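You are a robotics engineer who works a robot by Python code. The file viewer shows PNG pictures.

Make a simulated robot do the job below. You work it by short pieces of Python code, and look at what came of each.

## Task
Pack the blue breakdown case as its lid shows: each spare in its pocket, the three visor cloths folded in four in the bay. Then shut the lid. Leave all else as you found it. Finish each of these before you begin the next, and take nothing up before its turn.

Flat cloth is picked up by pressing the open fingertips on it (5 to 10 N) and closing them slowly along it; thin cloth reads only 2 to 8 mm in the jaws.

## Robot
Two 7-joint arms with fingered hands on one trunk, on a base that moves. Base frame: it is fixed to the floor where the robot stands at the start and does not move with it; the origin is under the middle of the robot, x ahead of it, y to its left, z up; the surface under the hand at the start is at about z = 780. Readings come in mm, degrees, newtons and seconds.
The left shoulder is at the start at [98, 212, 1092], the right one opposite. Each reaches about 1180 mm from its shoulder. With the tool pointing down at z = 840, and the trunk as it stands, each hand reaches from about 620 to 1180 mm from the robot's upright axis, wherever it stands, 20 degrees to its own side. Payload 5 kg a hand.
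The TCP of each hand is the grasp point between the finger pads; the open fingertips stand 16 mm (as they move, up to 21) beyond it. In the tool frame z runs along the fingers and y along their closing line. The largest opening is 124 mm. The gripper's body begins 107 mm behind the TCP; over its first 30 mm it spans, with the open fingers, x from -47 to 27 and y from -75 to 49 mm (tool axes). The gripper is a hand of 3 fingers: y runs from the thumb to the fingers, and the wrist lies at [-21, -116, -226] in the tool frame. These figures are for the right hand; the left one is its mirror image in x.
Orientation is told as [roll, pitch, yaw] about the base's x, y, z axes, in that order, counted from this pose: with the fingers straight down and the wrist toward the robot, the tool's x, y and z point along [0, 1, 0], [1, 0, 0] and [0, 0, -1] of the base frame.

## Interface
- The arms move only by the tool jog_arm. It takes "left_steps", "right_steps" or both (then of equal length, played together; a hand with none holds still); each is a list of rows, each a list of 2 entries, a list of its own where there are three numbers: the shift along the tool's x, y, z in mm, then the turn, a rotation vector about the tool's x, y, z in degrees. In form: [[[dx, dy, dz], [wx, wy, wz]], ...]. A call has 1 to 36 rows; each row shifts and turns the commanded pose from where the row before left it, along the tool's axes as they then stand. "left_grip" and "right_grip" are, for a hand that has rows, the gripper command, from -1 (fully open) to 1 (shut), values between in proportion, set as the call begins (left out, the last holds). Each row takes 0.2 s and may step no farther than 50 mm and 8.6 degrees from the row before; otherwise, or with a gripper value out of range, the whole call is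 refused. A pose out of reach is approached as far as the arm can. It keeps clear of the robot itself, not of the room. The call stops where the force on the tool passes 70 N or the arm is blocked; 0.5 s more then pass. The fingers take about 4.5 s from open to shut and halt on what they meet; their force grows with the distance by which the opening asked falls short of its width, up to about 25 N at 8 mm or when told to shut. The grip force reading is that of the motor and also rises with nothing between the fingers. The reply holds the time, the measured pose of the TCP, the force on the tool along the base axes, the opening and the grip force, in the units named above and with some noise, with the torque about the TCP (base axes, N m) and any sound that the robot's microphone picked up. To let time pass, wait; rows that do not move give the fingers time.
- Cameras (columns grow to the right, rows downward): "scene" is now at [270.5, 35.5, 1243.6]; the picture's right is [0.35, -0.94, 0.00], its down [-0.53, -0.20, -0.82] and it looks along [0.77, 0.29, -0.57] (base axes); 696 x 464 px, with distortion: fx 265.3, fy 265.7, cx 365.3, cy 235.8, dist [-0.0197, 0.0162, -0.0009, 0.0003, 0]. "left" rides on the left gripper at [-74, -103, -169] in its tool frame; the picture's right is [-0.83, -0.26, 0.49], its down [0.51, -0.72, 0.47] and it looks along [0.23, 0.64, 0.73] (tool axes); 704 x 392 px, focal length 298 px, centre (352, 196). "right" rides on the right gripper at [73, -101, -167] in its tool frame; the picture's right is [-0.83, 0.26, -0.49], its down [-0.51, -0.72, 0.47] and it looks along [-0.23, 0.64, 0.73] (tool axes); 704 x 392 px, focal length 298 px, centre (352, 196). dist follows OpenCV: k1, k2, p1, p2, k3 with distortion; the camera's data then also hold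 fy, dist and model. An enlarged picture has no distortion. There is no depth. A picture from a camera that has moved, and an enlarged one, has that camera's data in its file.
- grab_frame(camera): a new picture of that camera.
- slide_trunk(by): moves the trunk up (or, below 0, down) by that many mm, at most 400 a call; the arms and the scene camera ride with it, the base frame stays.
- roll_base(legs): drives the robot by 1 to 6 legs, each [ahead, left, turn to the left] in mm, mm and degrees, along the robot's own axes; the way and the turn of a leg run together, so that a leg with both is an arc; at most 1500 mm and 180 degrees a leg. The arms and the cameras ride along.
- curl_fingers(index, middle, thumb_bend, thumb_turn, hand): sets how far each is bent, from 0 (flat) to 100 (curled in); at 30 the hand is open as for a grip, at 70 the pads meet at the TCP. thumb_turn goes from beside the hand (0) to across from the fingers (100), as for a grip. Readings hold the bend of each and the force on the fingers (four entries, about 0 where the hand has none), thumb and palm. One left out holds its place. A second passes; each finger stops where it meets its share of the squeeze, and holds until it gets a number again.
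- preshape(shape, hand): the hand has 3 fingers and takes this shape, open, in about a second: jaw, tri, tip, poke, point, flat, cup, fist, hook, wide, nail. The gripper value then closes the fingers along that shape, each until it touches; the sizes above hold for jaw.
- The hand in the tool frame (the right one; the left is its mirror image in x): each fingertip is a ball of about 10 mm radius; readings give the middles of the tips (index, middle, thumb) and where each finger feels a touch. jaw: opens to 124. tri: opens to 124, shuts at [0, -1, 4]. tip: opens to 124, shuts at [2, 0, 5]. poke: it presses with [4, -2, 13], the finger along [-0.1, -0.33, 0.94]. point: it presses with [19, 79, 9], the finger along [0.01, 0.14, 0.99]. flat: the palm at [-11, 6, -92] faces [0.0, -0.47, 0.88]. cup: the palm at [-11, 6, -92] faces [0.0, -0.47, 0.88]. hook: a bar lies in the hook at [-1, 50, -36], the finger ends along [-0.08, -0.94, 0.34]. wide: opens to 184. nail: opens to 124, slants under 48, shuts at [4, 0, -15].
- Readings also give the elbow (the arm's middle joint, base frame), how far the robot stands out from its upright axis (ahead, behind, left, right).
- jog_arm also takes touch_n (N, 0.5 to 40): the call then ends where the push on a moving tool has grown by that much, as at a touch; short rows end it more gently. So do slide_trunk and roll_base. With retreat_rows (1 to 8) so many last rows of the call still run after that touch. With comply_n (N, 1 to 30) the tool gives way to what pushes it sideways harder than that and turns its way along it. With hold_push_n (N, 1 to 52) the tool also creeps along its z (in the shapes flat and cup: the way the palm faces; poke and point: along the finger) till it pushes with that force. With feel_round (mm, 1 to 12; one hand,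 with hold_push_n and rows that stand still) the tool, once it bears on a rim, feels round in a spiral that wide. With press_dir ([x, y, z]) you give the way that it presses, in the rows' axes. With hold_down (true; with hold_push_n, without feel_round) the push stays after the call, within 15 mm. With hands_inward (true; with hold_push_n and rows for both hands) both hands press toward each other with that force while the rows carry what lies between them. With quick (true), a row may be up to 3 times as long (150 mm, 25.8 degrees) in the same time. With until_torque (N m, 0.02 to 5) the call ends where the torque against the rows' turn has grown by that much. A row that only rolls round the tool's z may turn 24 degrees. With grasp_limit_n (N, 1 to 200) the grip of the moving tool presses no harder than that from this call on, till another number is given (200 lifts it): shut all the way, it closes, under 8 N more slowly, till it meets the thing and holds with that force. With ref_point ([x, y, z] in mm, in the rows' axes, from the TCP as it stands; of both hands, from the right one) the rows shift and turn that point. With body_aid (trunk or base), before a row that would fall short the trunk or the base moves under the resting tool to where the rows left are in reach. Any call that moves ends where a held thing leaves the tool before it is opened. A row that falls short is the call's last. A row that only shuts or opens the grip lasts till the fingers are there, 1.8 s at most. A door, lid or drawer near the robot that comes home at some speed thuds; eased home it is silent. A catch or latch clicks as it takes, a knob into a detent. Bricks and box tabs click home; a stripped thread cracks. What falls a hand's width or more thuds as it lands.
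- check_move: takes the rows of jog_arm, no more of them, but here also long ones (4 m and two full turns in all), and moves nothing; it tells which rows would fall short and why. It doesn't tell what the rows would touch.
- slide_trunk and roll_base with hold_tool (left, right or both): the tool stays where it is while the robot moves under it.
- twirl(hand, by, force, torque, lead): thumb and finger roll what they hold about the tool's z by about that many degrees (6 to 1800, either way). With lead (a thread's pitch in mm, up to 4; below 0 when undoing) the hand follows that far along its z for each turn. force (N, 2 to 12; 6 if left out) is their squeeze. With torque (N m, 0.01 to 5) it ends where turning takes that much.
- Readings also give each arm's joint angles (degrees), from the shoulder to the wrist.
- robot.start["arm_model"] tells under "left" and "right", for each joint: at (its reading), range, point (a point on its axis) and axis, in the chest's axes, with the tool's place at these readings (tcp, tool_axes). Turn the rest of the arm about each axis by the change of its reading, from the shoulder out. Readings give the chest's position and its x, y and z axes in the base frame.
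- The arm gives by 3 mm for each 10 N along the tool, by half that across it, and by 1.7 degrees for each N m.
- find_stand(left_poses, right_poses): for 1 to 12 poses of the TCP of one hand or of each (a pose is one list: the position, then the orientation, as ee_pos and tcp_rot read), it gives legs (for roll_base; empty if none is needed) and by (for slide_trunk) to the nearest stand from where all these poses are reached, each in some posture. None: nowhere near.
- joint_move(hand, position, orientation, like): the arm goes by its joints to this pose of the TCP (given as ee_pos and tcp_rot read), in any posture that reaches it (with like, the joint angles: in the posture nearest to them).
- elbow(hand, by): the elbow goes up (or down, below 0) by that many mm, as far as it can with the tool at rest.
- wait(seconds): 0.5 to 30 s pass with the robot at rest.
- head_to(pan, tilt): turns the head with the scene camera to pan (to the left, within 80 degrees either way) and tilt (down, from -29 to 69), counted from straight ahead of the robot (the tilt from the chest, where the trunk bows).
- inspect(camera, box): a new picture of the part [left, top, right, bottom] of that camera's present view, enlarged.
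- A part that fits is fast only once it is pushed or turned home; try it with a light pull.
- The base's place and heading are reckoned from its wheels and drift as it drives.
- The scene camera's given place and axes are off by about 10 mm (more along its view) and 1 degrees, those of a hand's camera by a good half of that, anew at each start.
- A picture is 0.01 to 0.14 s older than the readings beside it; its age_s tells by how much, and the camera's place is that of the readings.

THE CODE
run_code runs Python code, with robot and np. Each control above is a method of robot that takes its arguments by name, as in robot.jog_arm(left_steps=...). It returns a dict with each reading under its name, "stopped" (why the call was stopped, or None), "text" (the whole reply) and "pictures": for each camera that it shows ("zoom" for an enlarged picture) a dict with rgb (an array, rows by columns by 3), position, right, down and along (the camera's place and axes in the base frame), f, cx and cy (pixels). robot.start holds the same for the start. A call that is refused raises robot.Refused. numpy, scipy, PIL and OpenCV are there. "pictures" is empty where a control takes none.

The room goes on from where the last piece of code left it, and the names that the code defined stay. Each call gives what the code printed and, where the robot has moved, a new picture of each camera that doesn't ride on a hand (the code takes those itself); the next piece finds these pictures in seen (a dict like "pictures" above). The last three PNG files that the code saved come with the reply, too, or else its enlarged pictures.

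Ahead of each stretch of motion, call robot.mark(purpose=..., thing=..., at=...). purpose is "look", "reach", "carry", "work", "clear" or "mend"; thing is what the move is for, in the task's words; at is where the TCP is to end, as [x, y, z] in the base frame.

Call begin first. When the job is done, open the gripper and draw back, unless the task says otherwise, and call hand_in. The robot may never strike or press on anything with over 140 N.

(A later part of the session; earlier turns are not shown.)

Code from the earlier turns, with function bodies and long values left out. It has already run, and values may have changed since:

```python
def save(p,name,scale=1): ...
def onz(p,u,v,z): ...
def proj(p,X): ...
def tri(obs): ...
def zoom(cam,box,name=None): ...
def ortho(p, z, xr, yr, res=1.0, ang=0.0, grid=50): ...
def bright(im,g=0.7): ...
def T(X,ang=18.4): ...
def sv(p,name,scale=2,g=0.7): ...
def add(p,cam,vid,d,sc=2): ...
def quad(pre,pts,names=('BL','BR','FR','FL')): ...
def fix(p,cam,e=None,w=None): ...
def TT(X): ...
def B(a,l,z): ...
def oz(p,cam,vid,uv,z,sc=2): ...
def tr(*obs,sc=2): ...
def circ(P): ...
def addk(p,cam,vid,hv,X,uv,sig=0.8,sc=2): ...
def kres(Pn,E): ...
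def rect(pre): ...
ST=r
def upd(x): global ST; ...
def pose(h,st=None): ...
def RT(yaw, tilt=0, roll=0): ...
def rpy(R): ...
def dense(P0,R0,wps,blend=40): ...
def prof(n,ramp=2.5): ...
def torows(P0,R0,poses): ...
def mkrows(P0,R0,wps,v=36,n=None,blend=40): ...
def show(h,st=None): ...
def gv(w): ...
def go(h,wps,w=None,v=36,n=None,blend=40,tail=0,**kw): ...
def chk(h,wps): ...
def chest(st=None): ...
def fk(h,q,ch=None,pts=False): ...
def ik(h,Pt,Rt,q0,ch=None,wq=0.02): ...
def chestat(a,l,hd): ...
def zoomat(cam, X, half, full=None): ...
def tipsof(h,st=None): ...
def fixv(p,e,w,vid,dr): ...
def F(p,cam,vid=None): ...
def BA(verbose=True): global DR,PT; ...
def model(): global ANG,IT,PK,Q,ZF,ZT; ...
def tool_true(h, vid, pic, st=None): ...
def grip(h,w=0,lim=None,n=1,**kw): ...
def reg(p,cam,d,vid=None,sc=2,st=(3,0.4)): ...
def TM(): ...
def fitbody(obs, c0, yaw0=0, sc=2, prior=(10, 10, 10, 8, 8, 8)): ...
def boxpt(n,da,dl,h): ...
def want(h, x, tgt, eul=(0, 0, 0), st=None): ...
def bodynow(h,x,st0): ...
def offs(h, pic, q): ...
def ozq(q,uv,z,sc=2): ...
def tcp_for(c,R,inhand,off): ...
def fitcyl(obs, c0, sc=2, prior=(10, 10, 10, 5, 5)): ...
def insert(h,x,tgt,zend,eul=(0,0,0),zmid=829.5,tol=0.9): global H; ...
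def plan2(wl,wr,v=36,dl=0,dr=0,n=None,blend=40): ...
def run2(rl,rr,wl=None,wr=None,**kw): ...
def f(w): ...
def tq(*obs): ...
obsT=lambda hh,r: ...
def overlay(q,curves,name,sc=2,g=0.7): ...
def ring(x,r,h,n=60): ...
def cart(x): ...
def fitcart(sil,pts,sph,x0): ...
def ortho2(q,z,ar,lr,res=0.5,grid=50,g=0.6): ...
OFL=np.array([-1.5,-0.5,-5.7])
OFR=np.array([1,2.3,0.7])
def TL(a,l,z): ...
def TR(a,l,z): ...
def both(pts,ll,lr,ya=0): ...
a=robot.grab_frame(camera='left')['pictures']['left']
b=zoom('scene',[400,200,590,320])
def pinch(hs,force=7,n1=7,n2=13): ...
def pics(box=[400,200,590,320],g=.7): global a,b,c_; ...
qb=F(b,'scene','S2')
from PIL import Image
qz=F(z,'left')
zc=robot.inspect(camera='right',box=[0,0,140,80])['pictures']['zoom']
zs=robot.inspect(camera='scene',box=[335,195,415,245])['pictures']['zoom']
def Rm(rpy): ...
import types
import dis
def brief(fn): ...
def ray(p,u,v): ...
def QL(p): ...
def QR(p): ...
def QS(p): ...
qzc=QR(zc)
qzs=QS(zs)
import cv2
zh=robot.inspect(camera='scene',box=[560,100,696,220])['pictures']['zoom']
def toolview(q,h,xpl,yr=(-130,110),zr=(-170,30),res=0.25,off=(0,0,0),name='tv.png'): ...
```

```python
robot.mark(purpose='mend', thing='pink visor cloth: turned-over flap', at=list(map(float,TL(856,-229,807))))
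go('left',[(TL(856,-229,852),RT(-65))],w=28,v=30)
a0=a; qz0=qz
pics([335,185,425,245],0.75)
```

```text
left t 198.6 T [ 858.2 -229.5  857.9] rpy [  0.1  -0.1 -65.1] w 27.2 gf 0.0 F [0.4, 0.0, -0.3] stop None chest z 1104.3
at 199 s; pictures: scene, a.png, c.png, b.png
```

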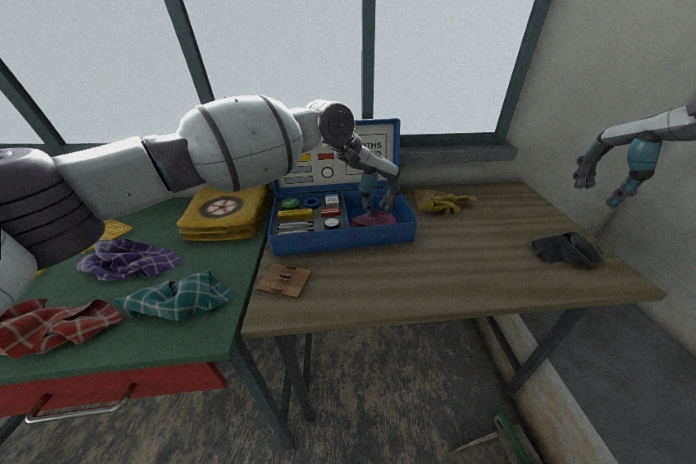

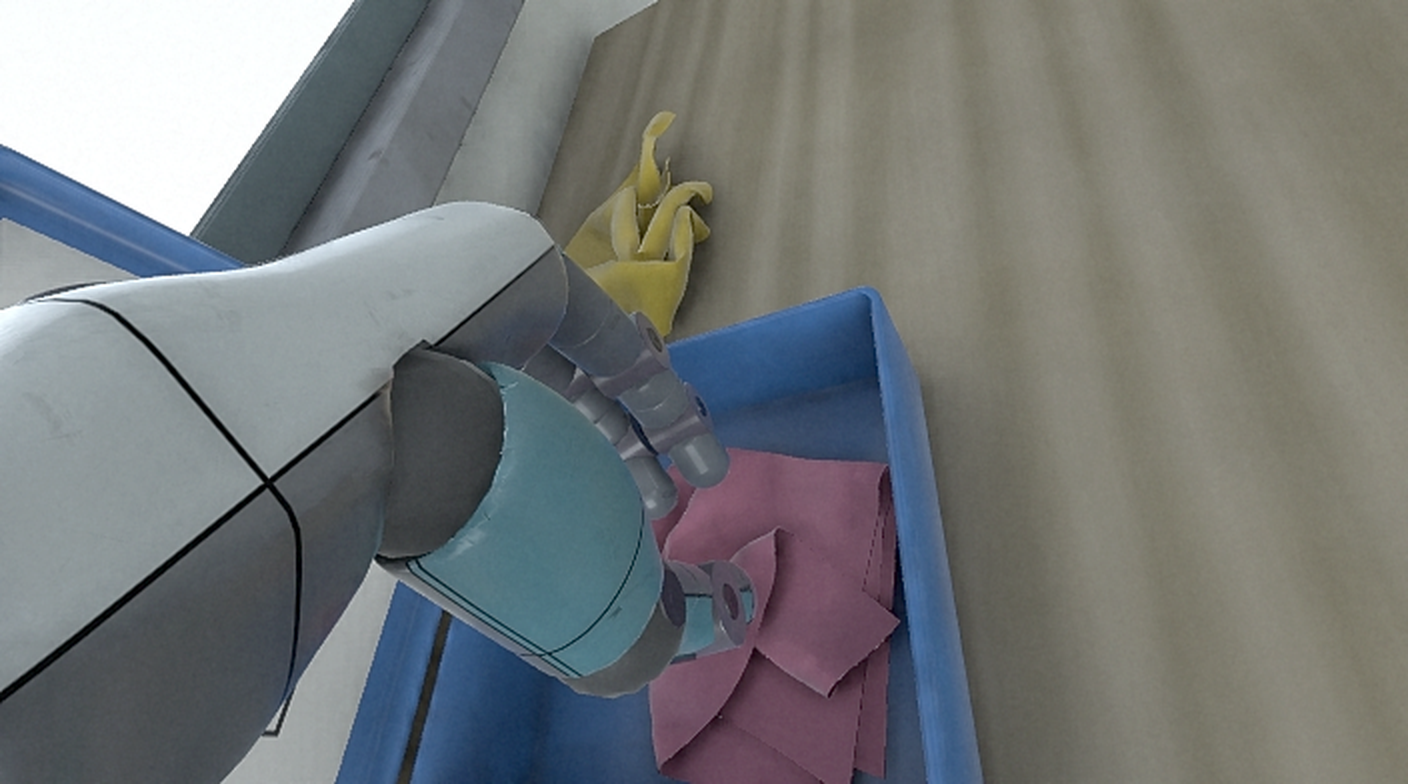

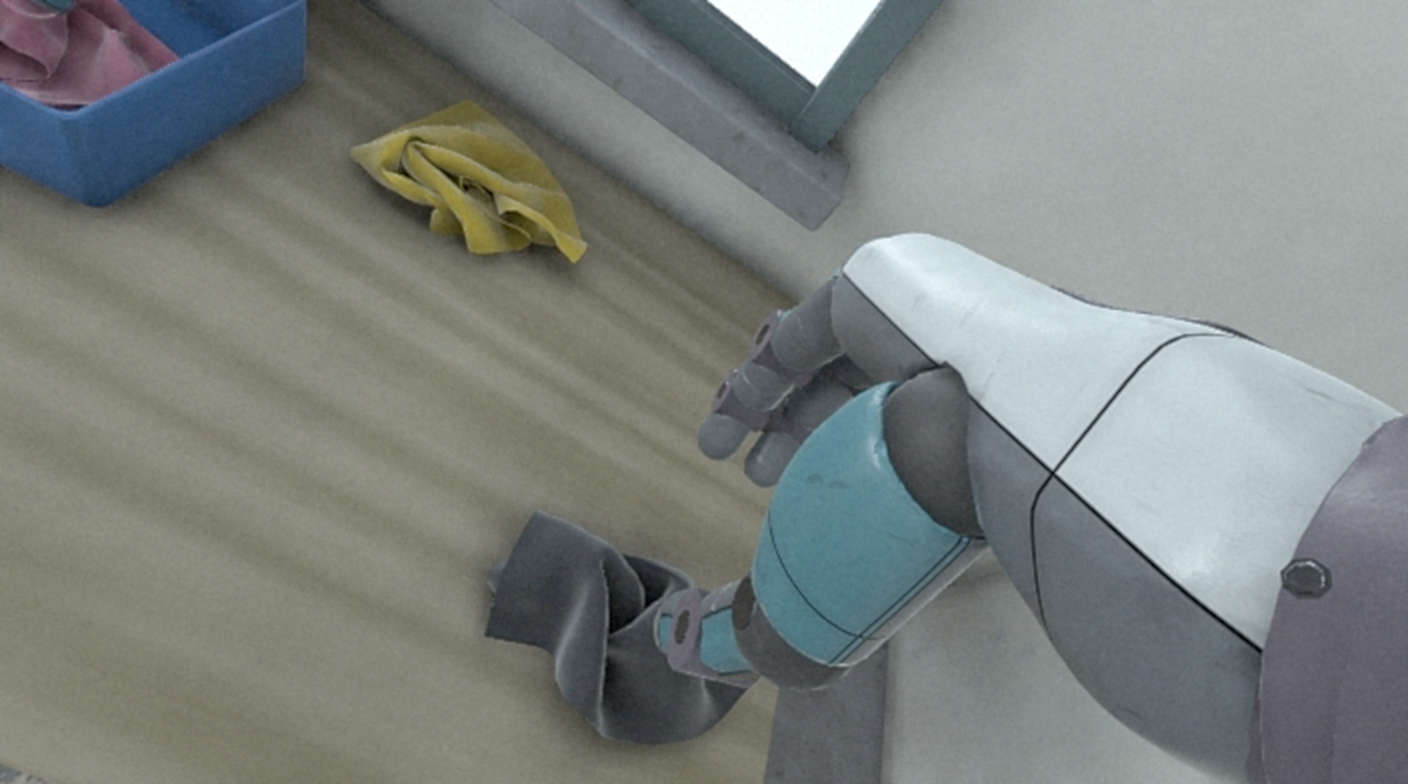

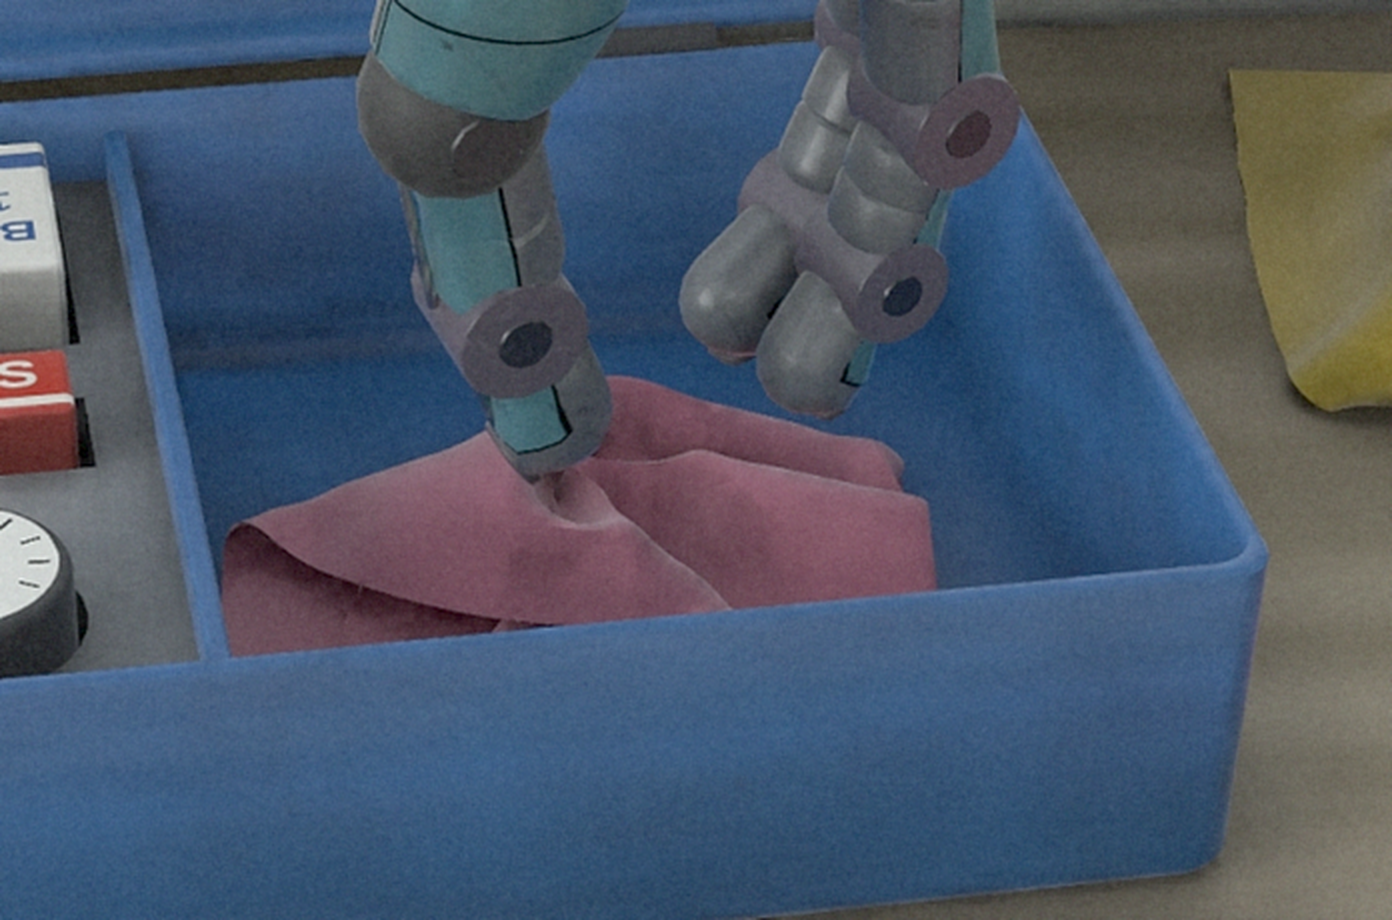

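```python
z1=robot.inspect(camera='left',box=[260,210,520,392])['pictures']['zoom']; sv(z1,'z.png',2,0.7)
q1=QL(a); q0=QL(a0)
for nm,u0,u1 in [('apex',(757,368),(778,530)),('strip fold end',(557,578),(829,695)),('corner2',(459,666),(852,783)),('corner3',(510,701),(885,777)),('left end',(372,405),(660,772))]:
    print(nm,tq((qz0,u0),(q1,u1)))
print('FR top',tq((q0,(1145,408)),(q1,(872,288))), np.round(ozq(q1,(872,288),843),1))
im=ortho2(QL(z1),790,(770,990),(-320,-110),0.22,grid=20)
Image.fromarray(im).save('o.png')
print([np.round(TT(t+B(*OFL)),1) for t in tipsof('left')])
print('scene tips', [np.round(np.array(proj(QS(b),t+B(*OFL))).ravel()*2) for t in tipsof('left')])
```

```text
apex (array([ 856.9, -246.1,  783.7]), [0.1, 0.1])
strip fold end (array([ 833.9, -182.9,  784.9]), [0.5, 0.5])
corner2 (array([ 821.5, -157.4,  797.6]), [0.3, 0.3])
corner3 (array([ 816.3, -159.5,  777.9]), [0.4, 0.4])
left end (array([ 917.2, -148.4,  761.5]), [1.0, 1.0])
FR top (array([ 798.2, -321.7,  838.7]), [1.0, 1.0]) [ 796.1 -317.5  843. ]
[array([ 858.8, -255.3,  846.7]), array([ 880.5, -244.1,  848.1]), array([ 846.2, -207. ,  847.8])]
scene tips [array([830., 364.]), array([747., 296.]), array([564., 413.])]
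at 199 s; pictures: z.png, o.png
```

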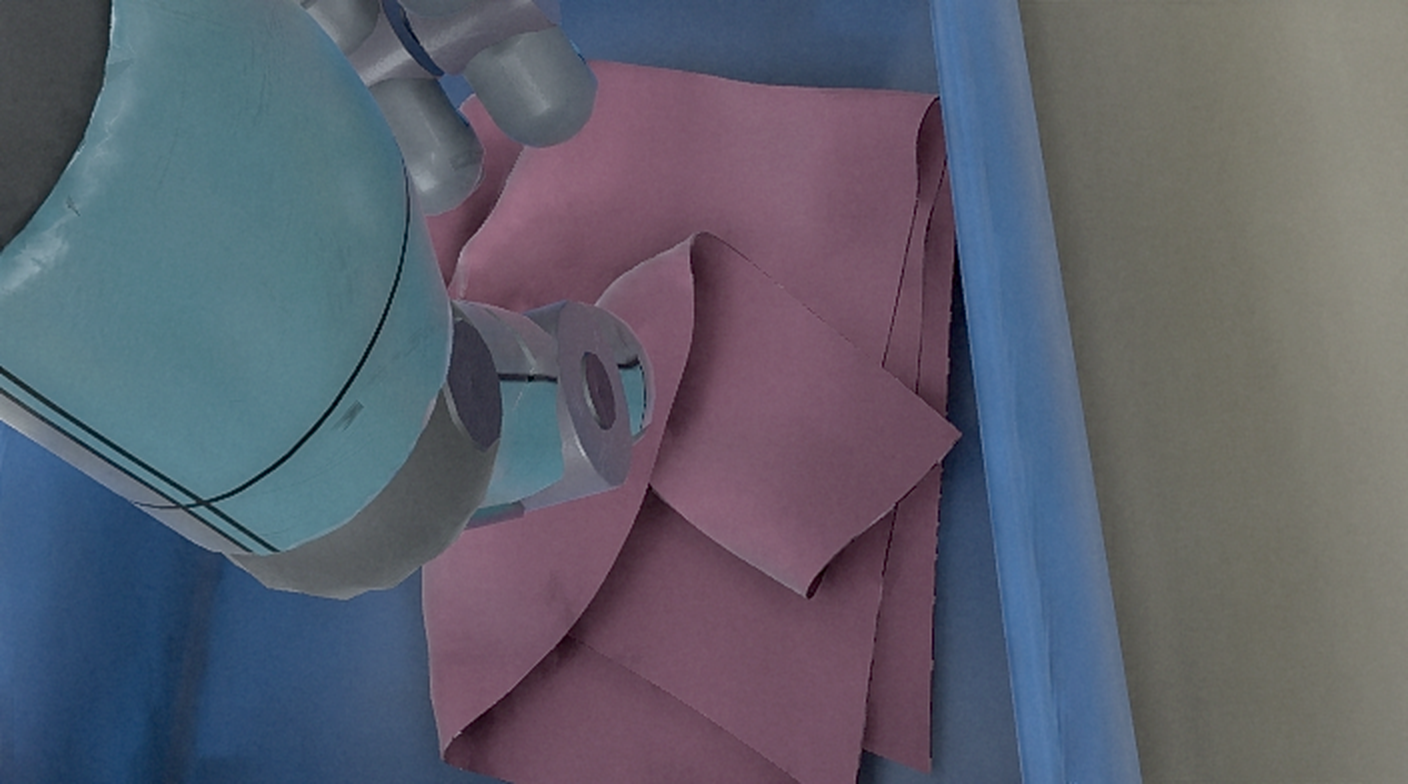

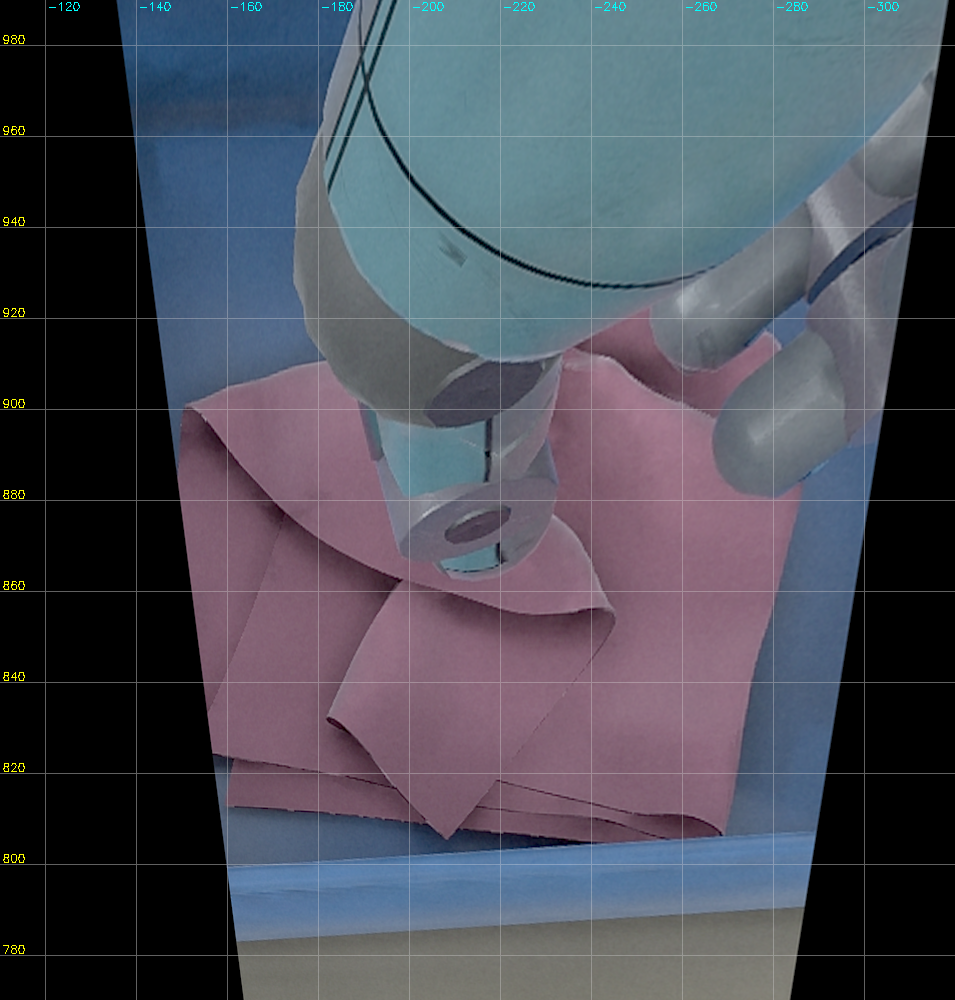

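```python
go('left',[(TL(858,-228,805),RT(-65))],v=14,tail=1)
pics([335,185,425,245],0.75); sv(a,'a0.png',2,0.75)
if ST['left_force'][2] < 1.5:
    grip('left',0,n=6)
print(ST['left_fingertips'])
z1=robot.inspect(camera='left',box=[260,190,520,392])['pictures']['zoom']; sv(z1,'z.png',2,0.7)
zc=robot.inspect(camera='right',box=[0,0,140,80])['pictures']['zoom']; sv(zc,'zc.png',2,0.7)
```

```text
left t 200.1 T [ 859.8 -226.9  811. ] rpy [  0.1  -0.1 -65.1] w 27.2 gf 0.1 F [0.2, 0.0, 0.1] stop None chest z 1103.6
Traceback (most recent call last):
  File "code89", line 3, in <module>
    if ST['left_force'][2] < 1.5:
       ~~^^^^^^^^^^^^^^
KeyError: 'left_force'
at 200 s; pictures: scene, c.png, b.png, a0.png
```

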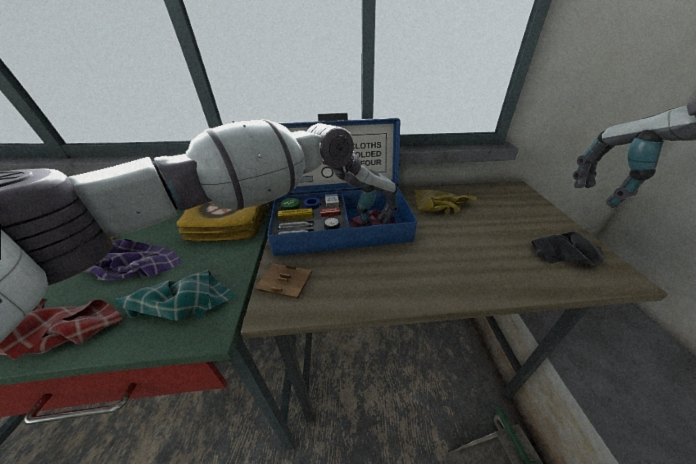

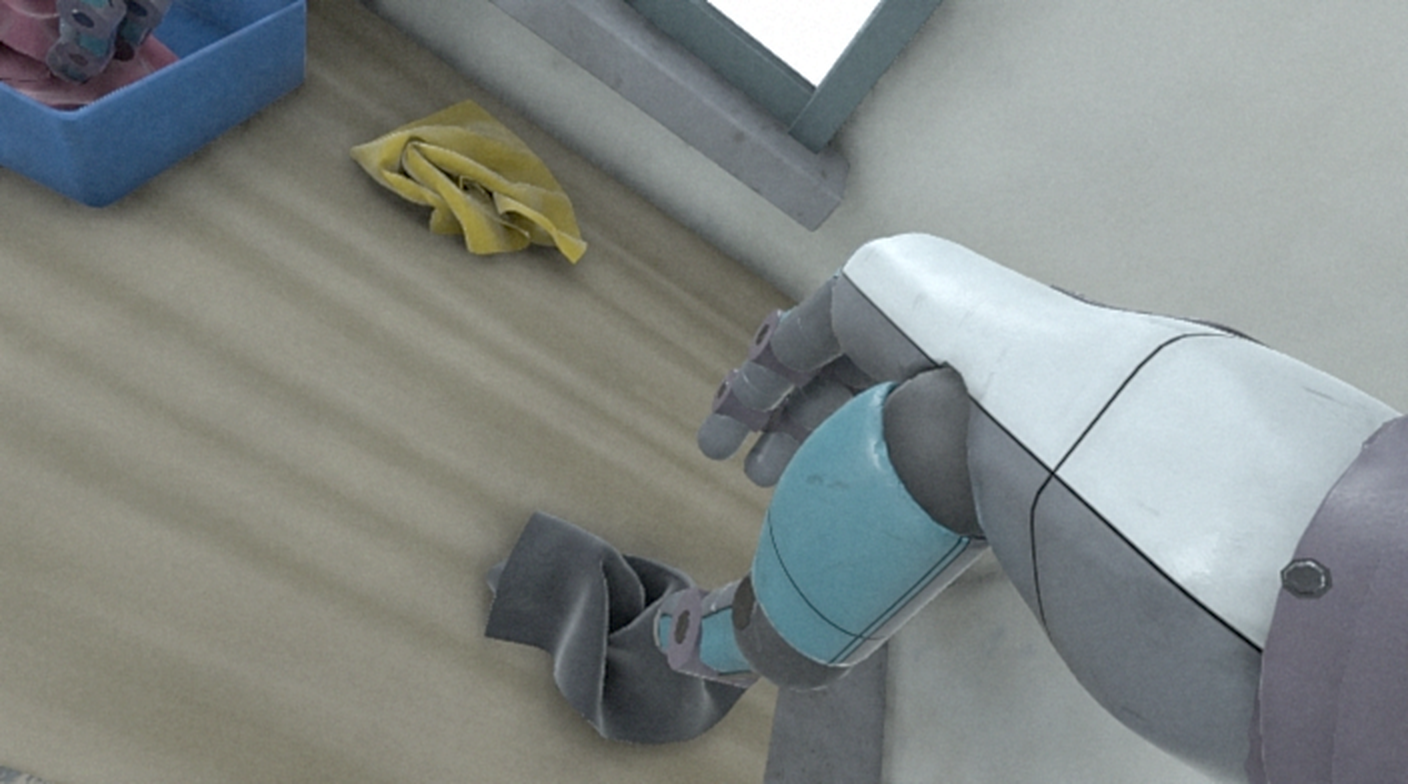

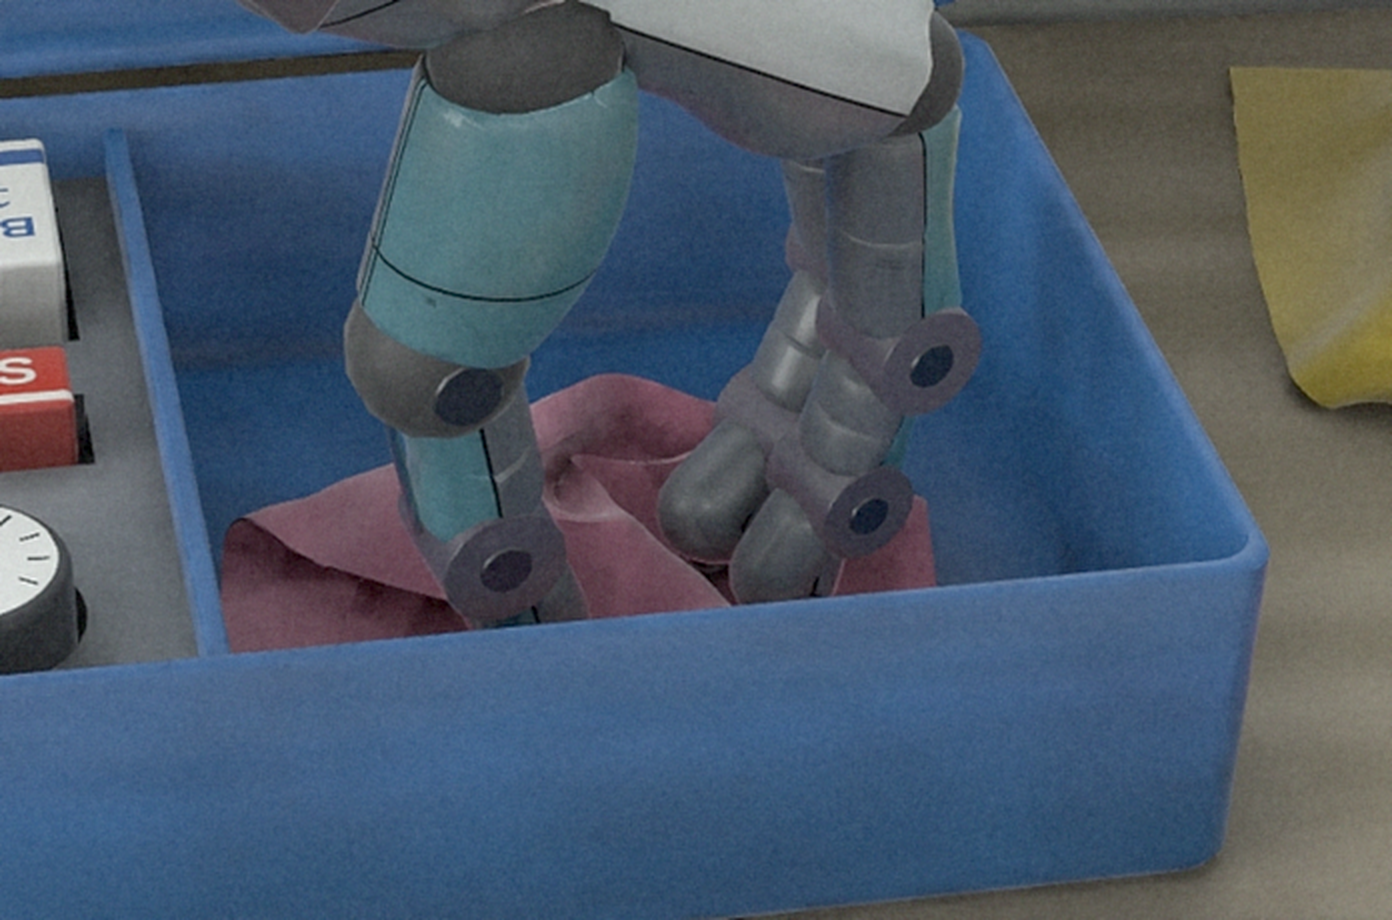

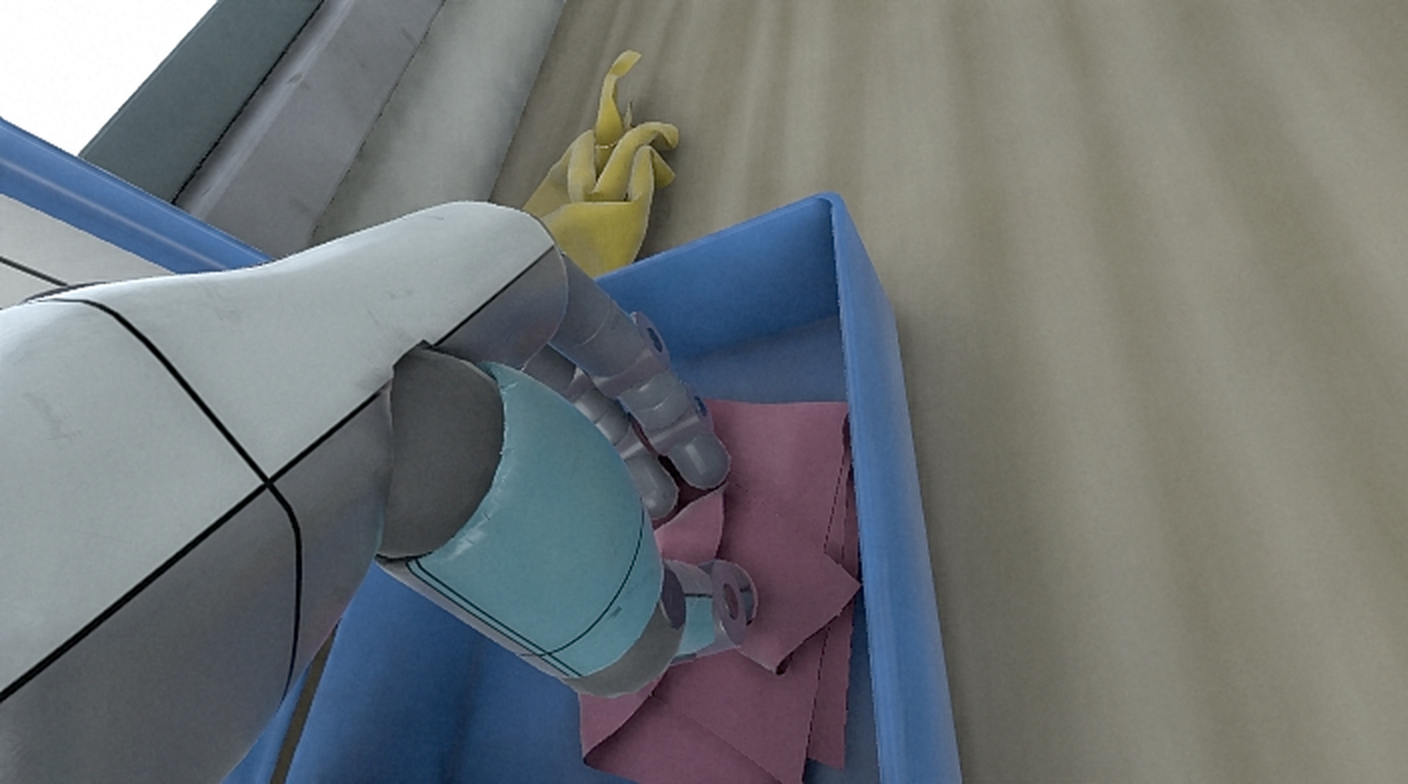

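```python
print([k for k in ST if k.startswith('left')])
z1=robot.inspect(camera='left',box=[280,200,460,340])['pictures']['zoom']; sv(z1,'z0.png',2,0.7)
grip('left',0,n=6)
print(ST['left_fingertips'])
z1=robot.inspect(camera='left',box=[260,190,520,392])['pictures']['zoom']; sv(z1,'z.png',2,0.7)
zs=robot.inspect(camera='scene',box=[335,185,425,245])['pictures']['zoom']; sv(zs,'zs.png',2,0.7)
```

```text
['left_ee_pos', 'left_tcp_rot', 'left_ft_force', 'left_ft_torque', 'left_grip_width', 'left_finger_force', 'left_shape', 'left_bend', 'left_finger forces', 'left_fingertips', 'left_joint angles', 'left_elbow', "left joints allow a turn about the tool's z of"]
left t 203.1 T [ 859.6 -227.1  811.1] rpy [  0.1  -0.1 -65.1] w 0.0 gf 25.1 F [0.4, -0.1, 0.1] stop None chest z 1103.6
  tips [[-6.9, 2.7, 4.9], [16.0, 1.5, 5.5], [-0.3, -7.5, 3.4]] [0.0, 0.1, 0.1, 0.1, 0.0, 0.0]
[[-6.9, 2.7, 4.9], [16.0, 1.5, 5.5], [-0.3, -7.5, 3.4]]
at 203 s; pictures: scene, z0.png, z.png, zs.png
```

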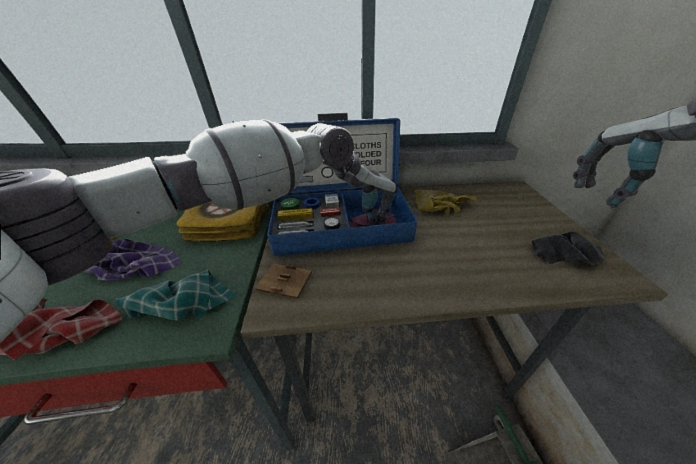

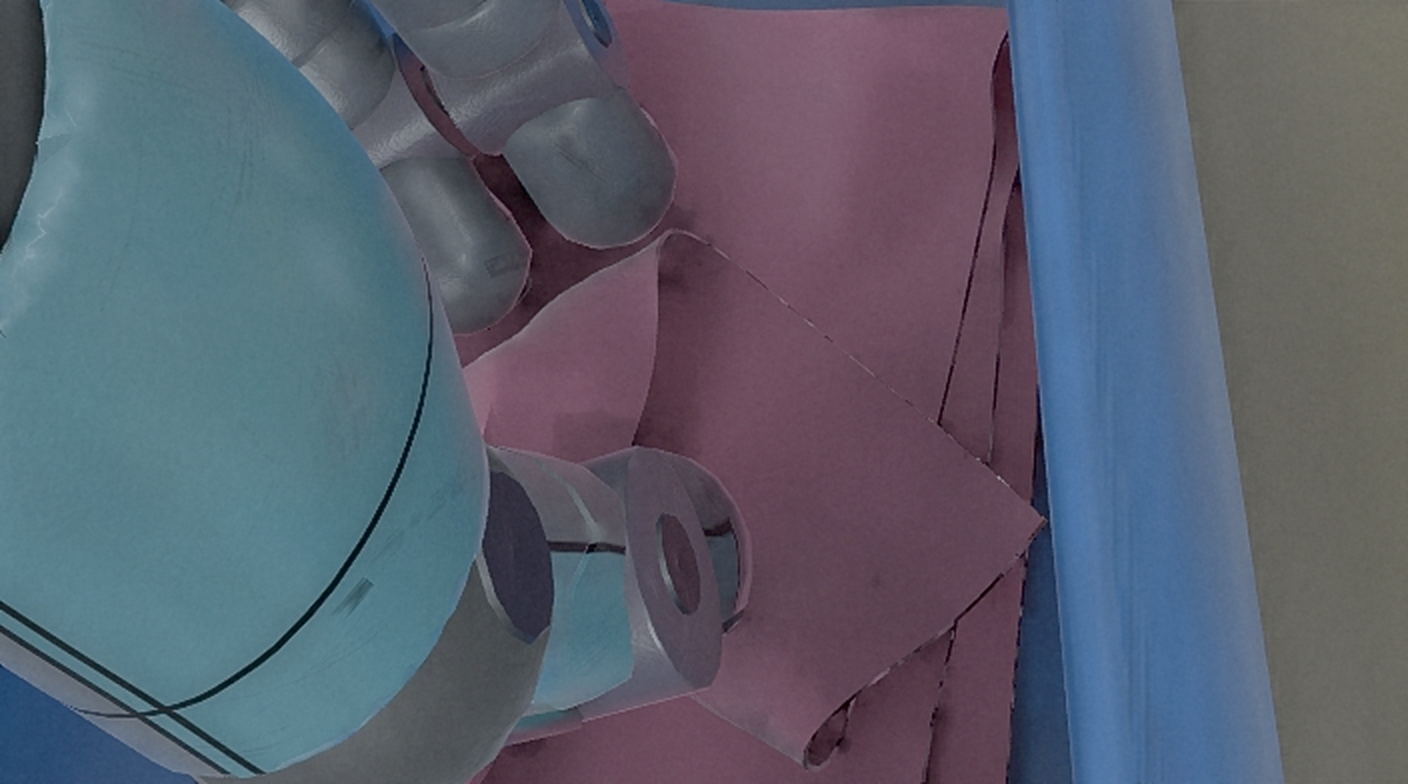

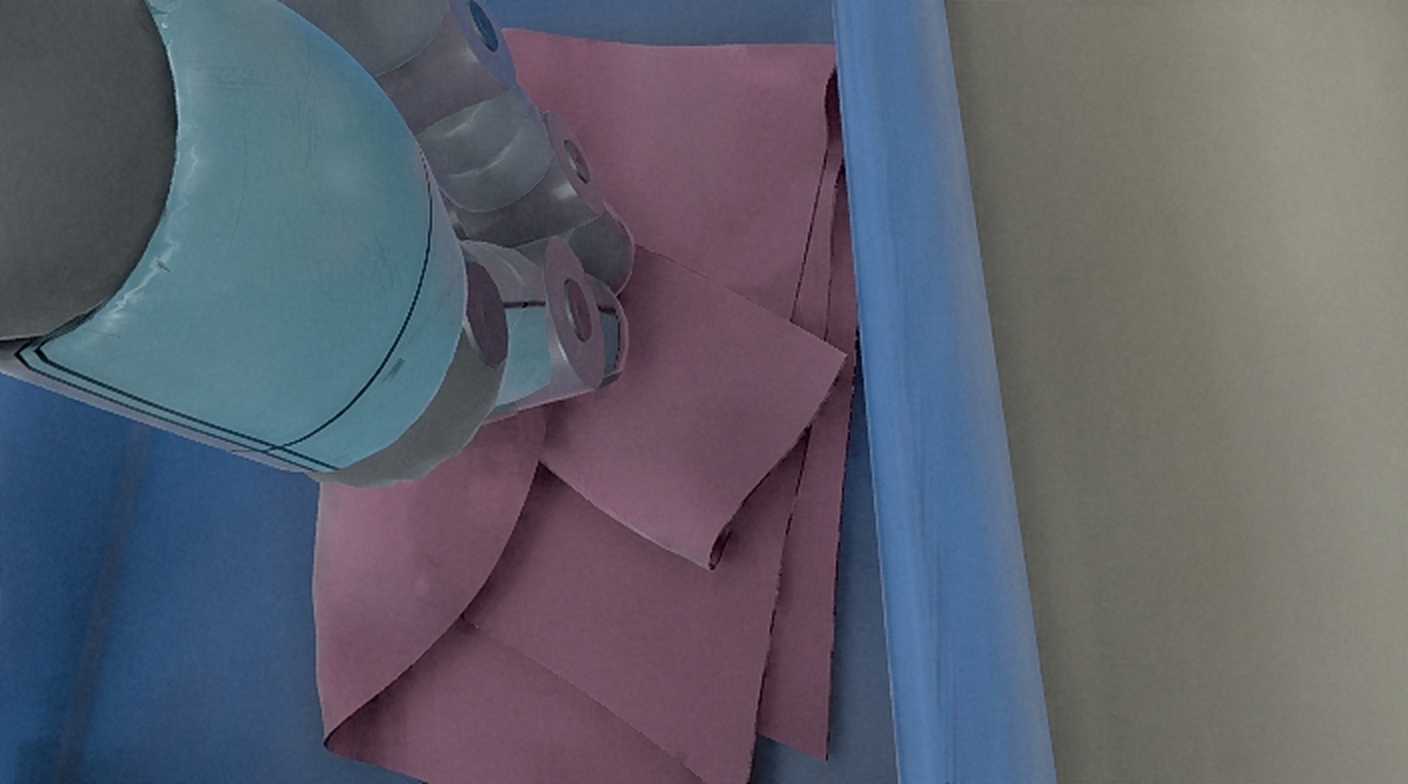

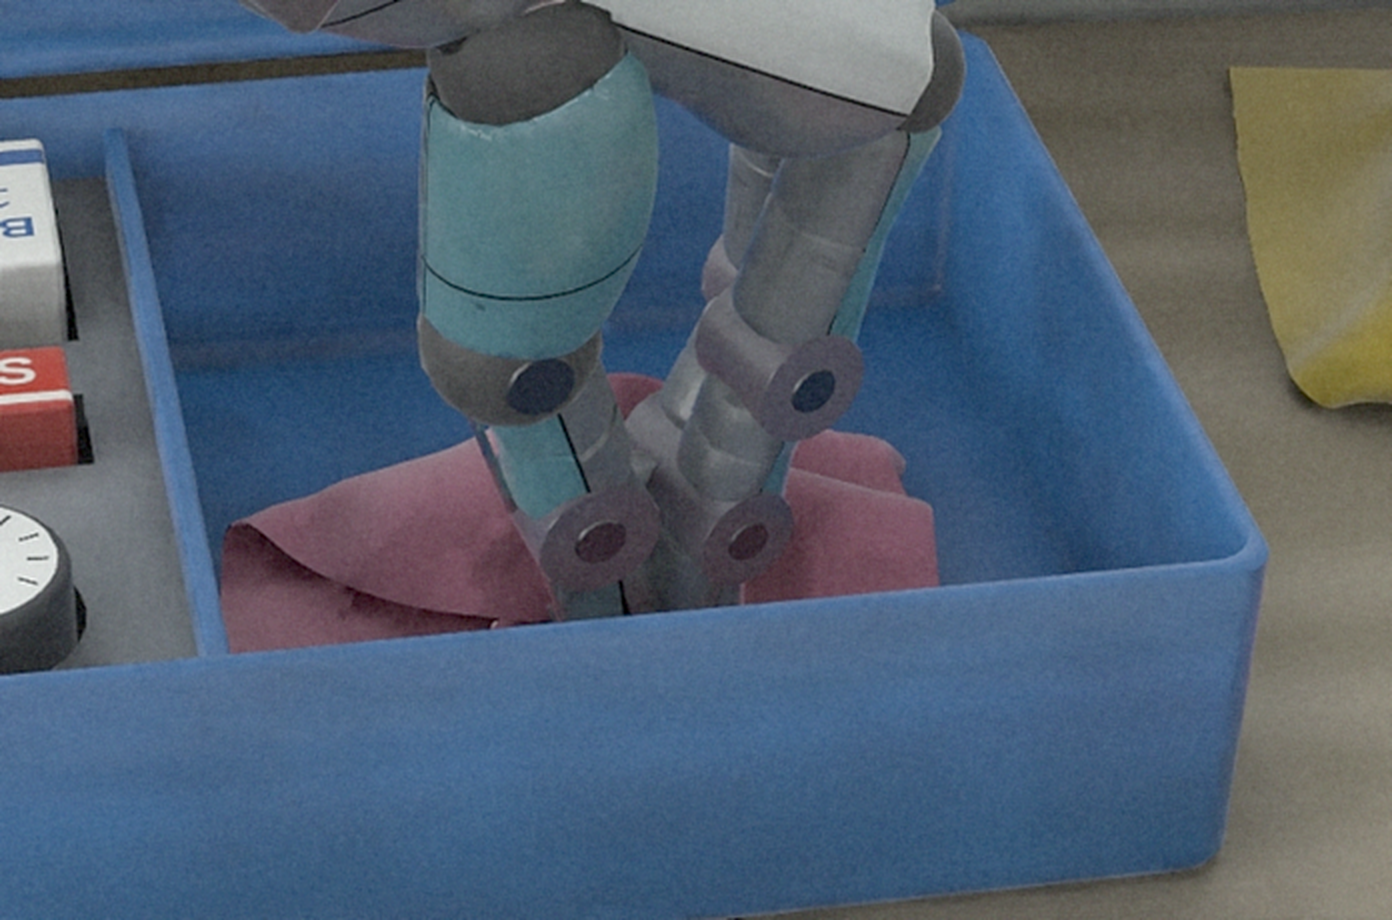

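```python
go('left',[(TL(861,-218,826),RT(-65))],v=10)
print(ST['left_fingertips'],ST['left_finger forces'])
z1=robot.inspect(camera='left',box=[260,190,520,392])['pictures']['zoom']; sv(z1,'z.png',2,0.7)
zs=robot.inspect(camera='scene',box=[335,185,425,245])['pictures']['zoom']; sv(zs,'zs.png',2,0.7)
zc=robot.inspect(camera='right',box=[0,0,140,80])['pictures']['zoom']; sv(zc,'zc.png',2,0.7)
```

```text
left t 204.3 T [ 862.4 -217.6  831.6] rpy [ -0.3   0.2 -64.6] w 0.0 gf 24.8 F [0.3, -0.1, 0.2] stop None chest z 1103.7
[[-6.9, 2.7, 4.9], [16.0, 1.5, 5.5], [-0.3, -7.5, 3.4]] [0.1, 0.0, 0.0, 0.0, 0.1, 0.0]
at 206 s; pictures: scene, z.png, zs.png, zc.png
```

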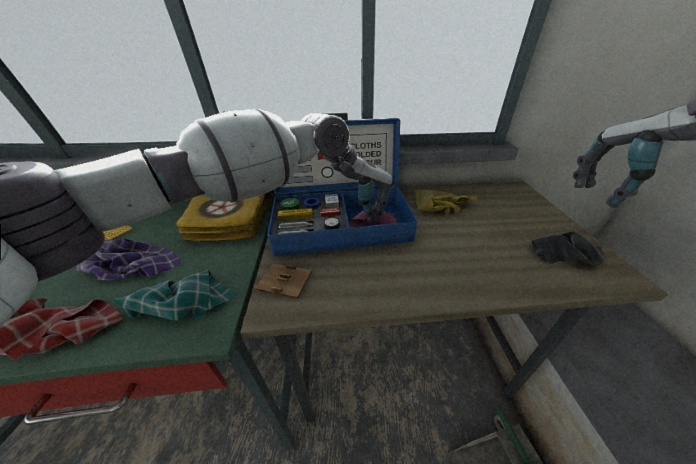

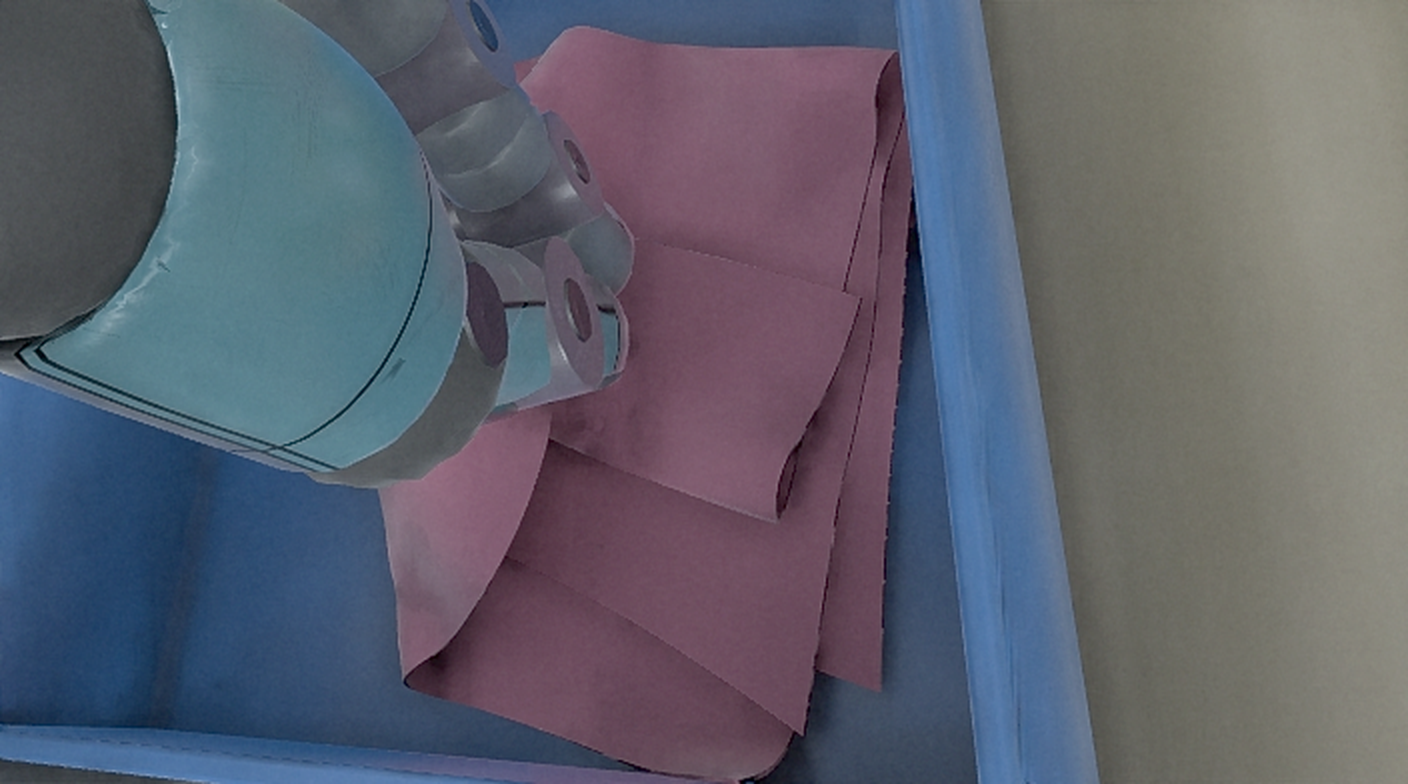

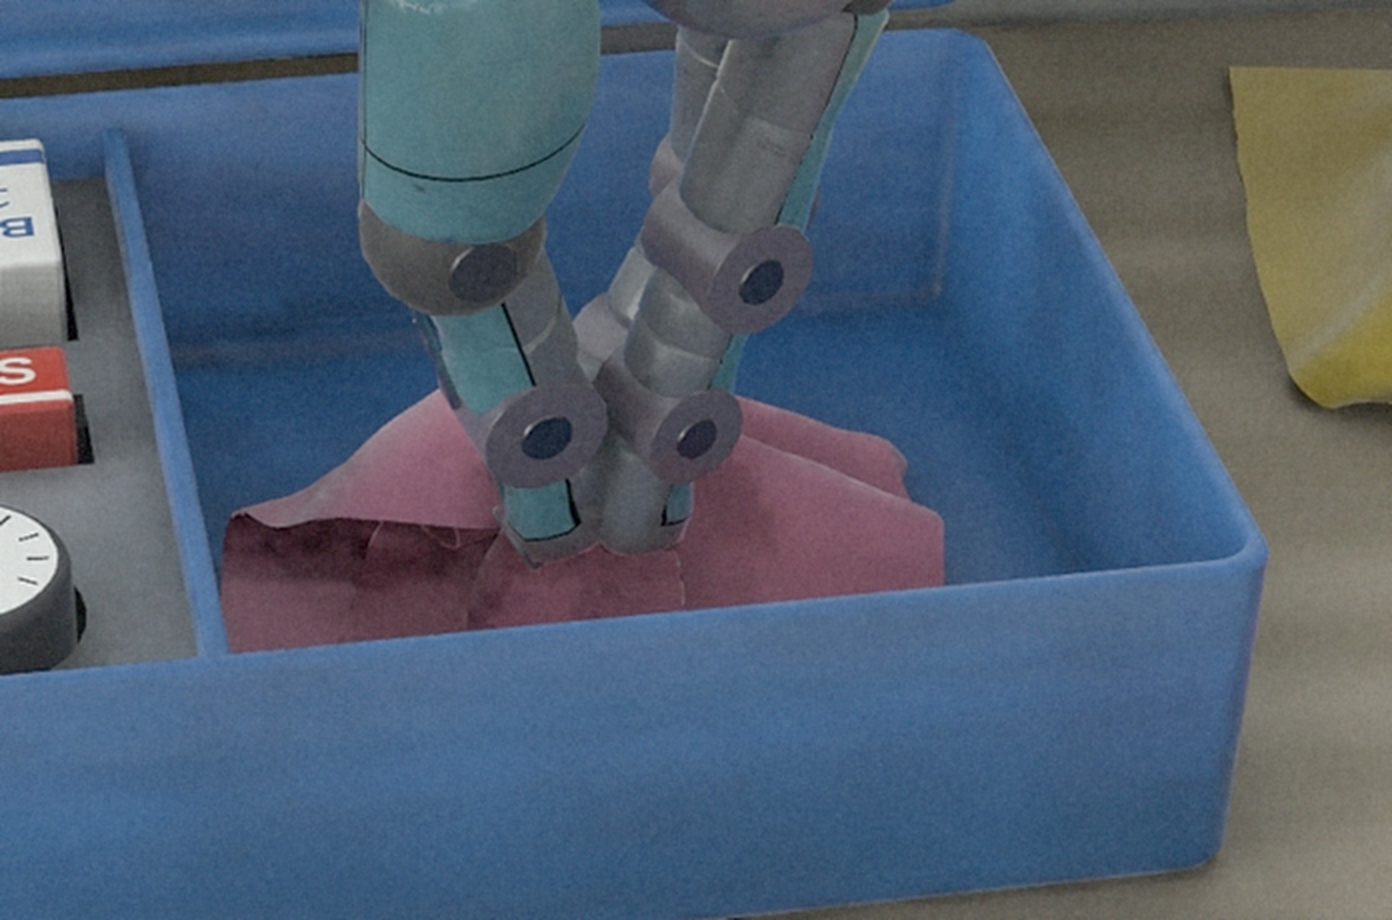

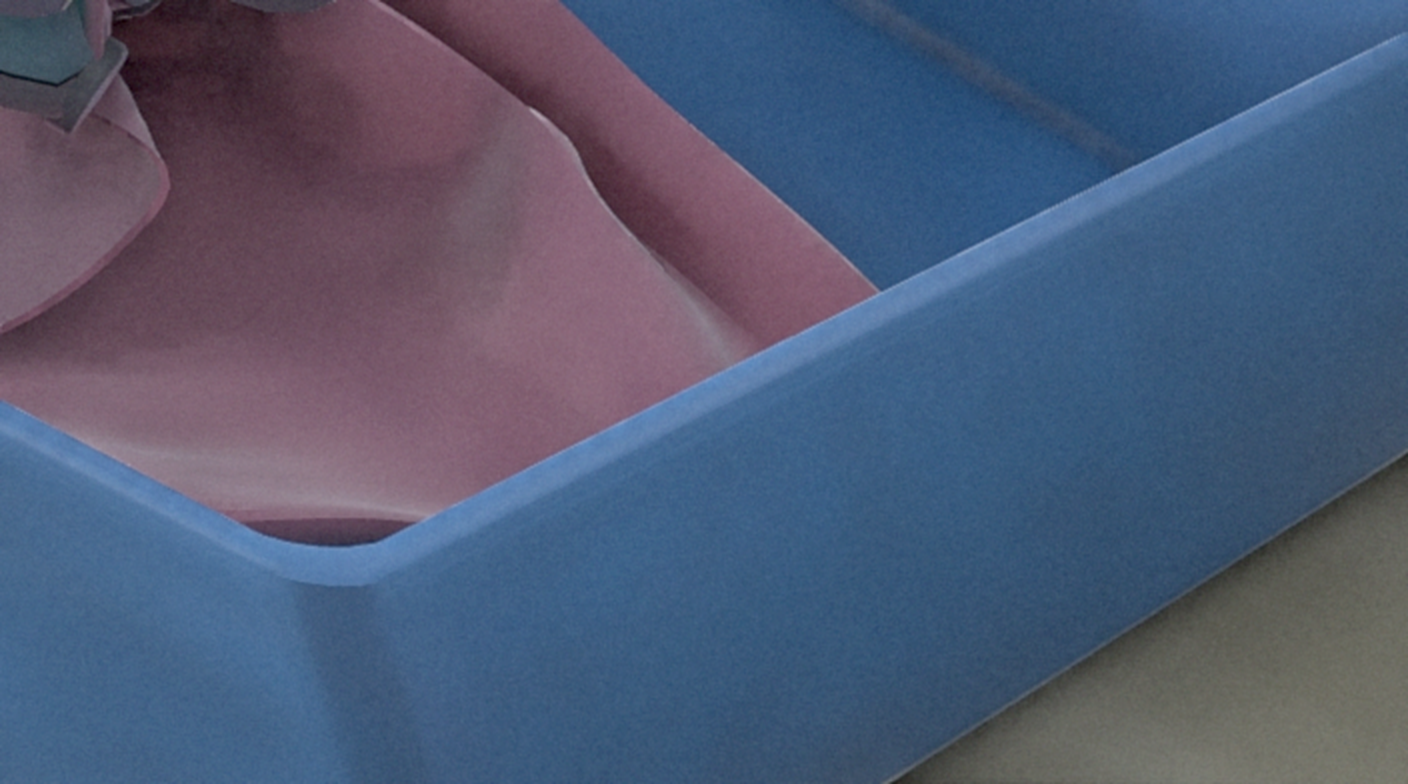

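```python
go('left',[(TL(868,-203,850),RT(-65)),(TL(880,-178,846),RT(-65))],v=12,blend=15)
z1=robot.inspect(camera='left',box=[260,170,520,392])['pictures']['zoom']; sv(z1,'z.png',2,0.7)
zs=robot.inspect(camera='scene',box=[335,185,425,245])['pictures']['zoom']; sv(zs,'zs.png',2,0.7)
zc=robot.inspect(camera='right',box=[0,0,140,80])['pictures']['zoom']; sv(zc,'zc.png',2,0.7)
```

```text
left t 207.5 T [ 881.6 -177.3  851.4] rpy [  0.1  -0.2 -65.1] w 0.0 gf 25.3 F [0.2, -0.2, 0.0] stop None chest z 1104.1
at 210 s; pictures: scene, z.png, zs.png, zc.png
```

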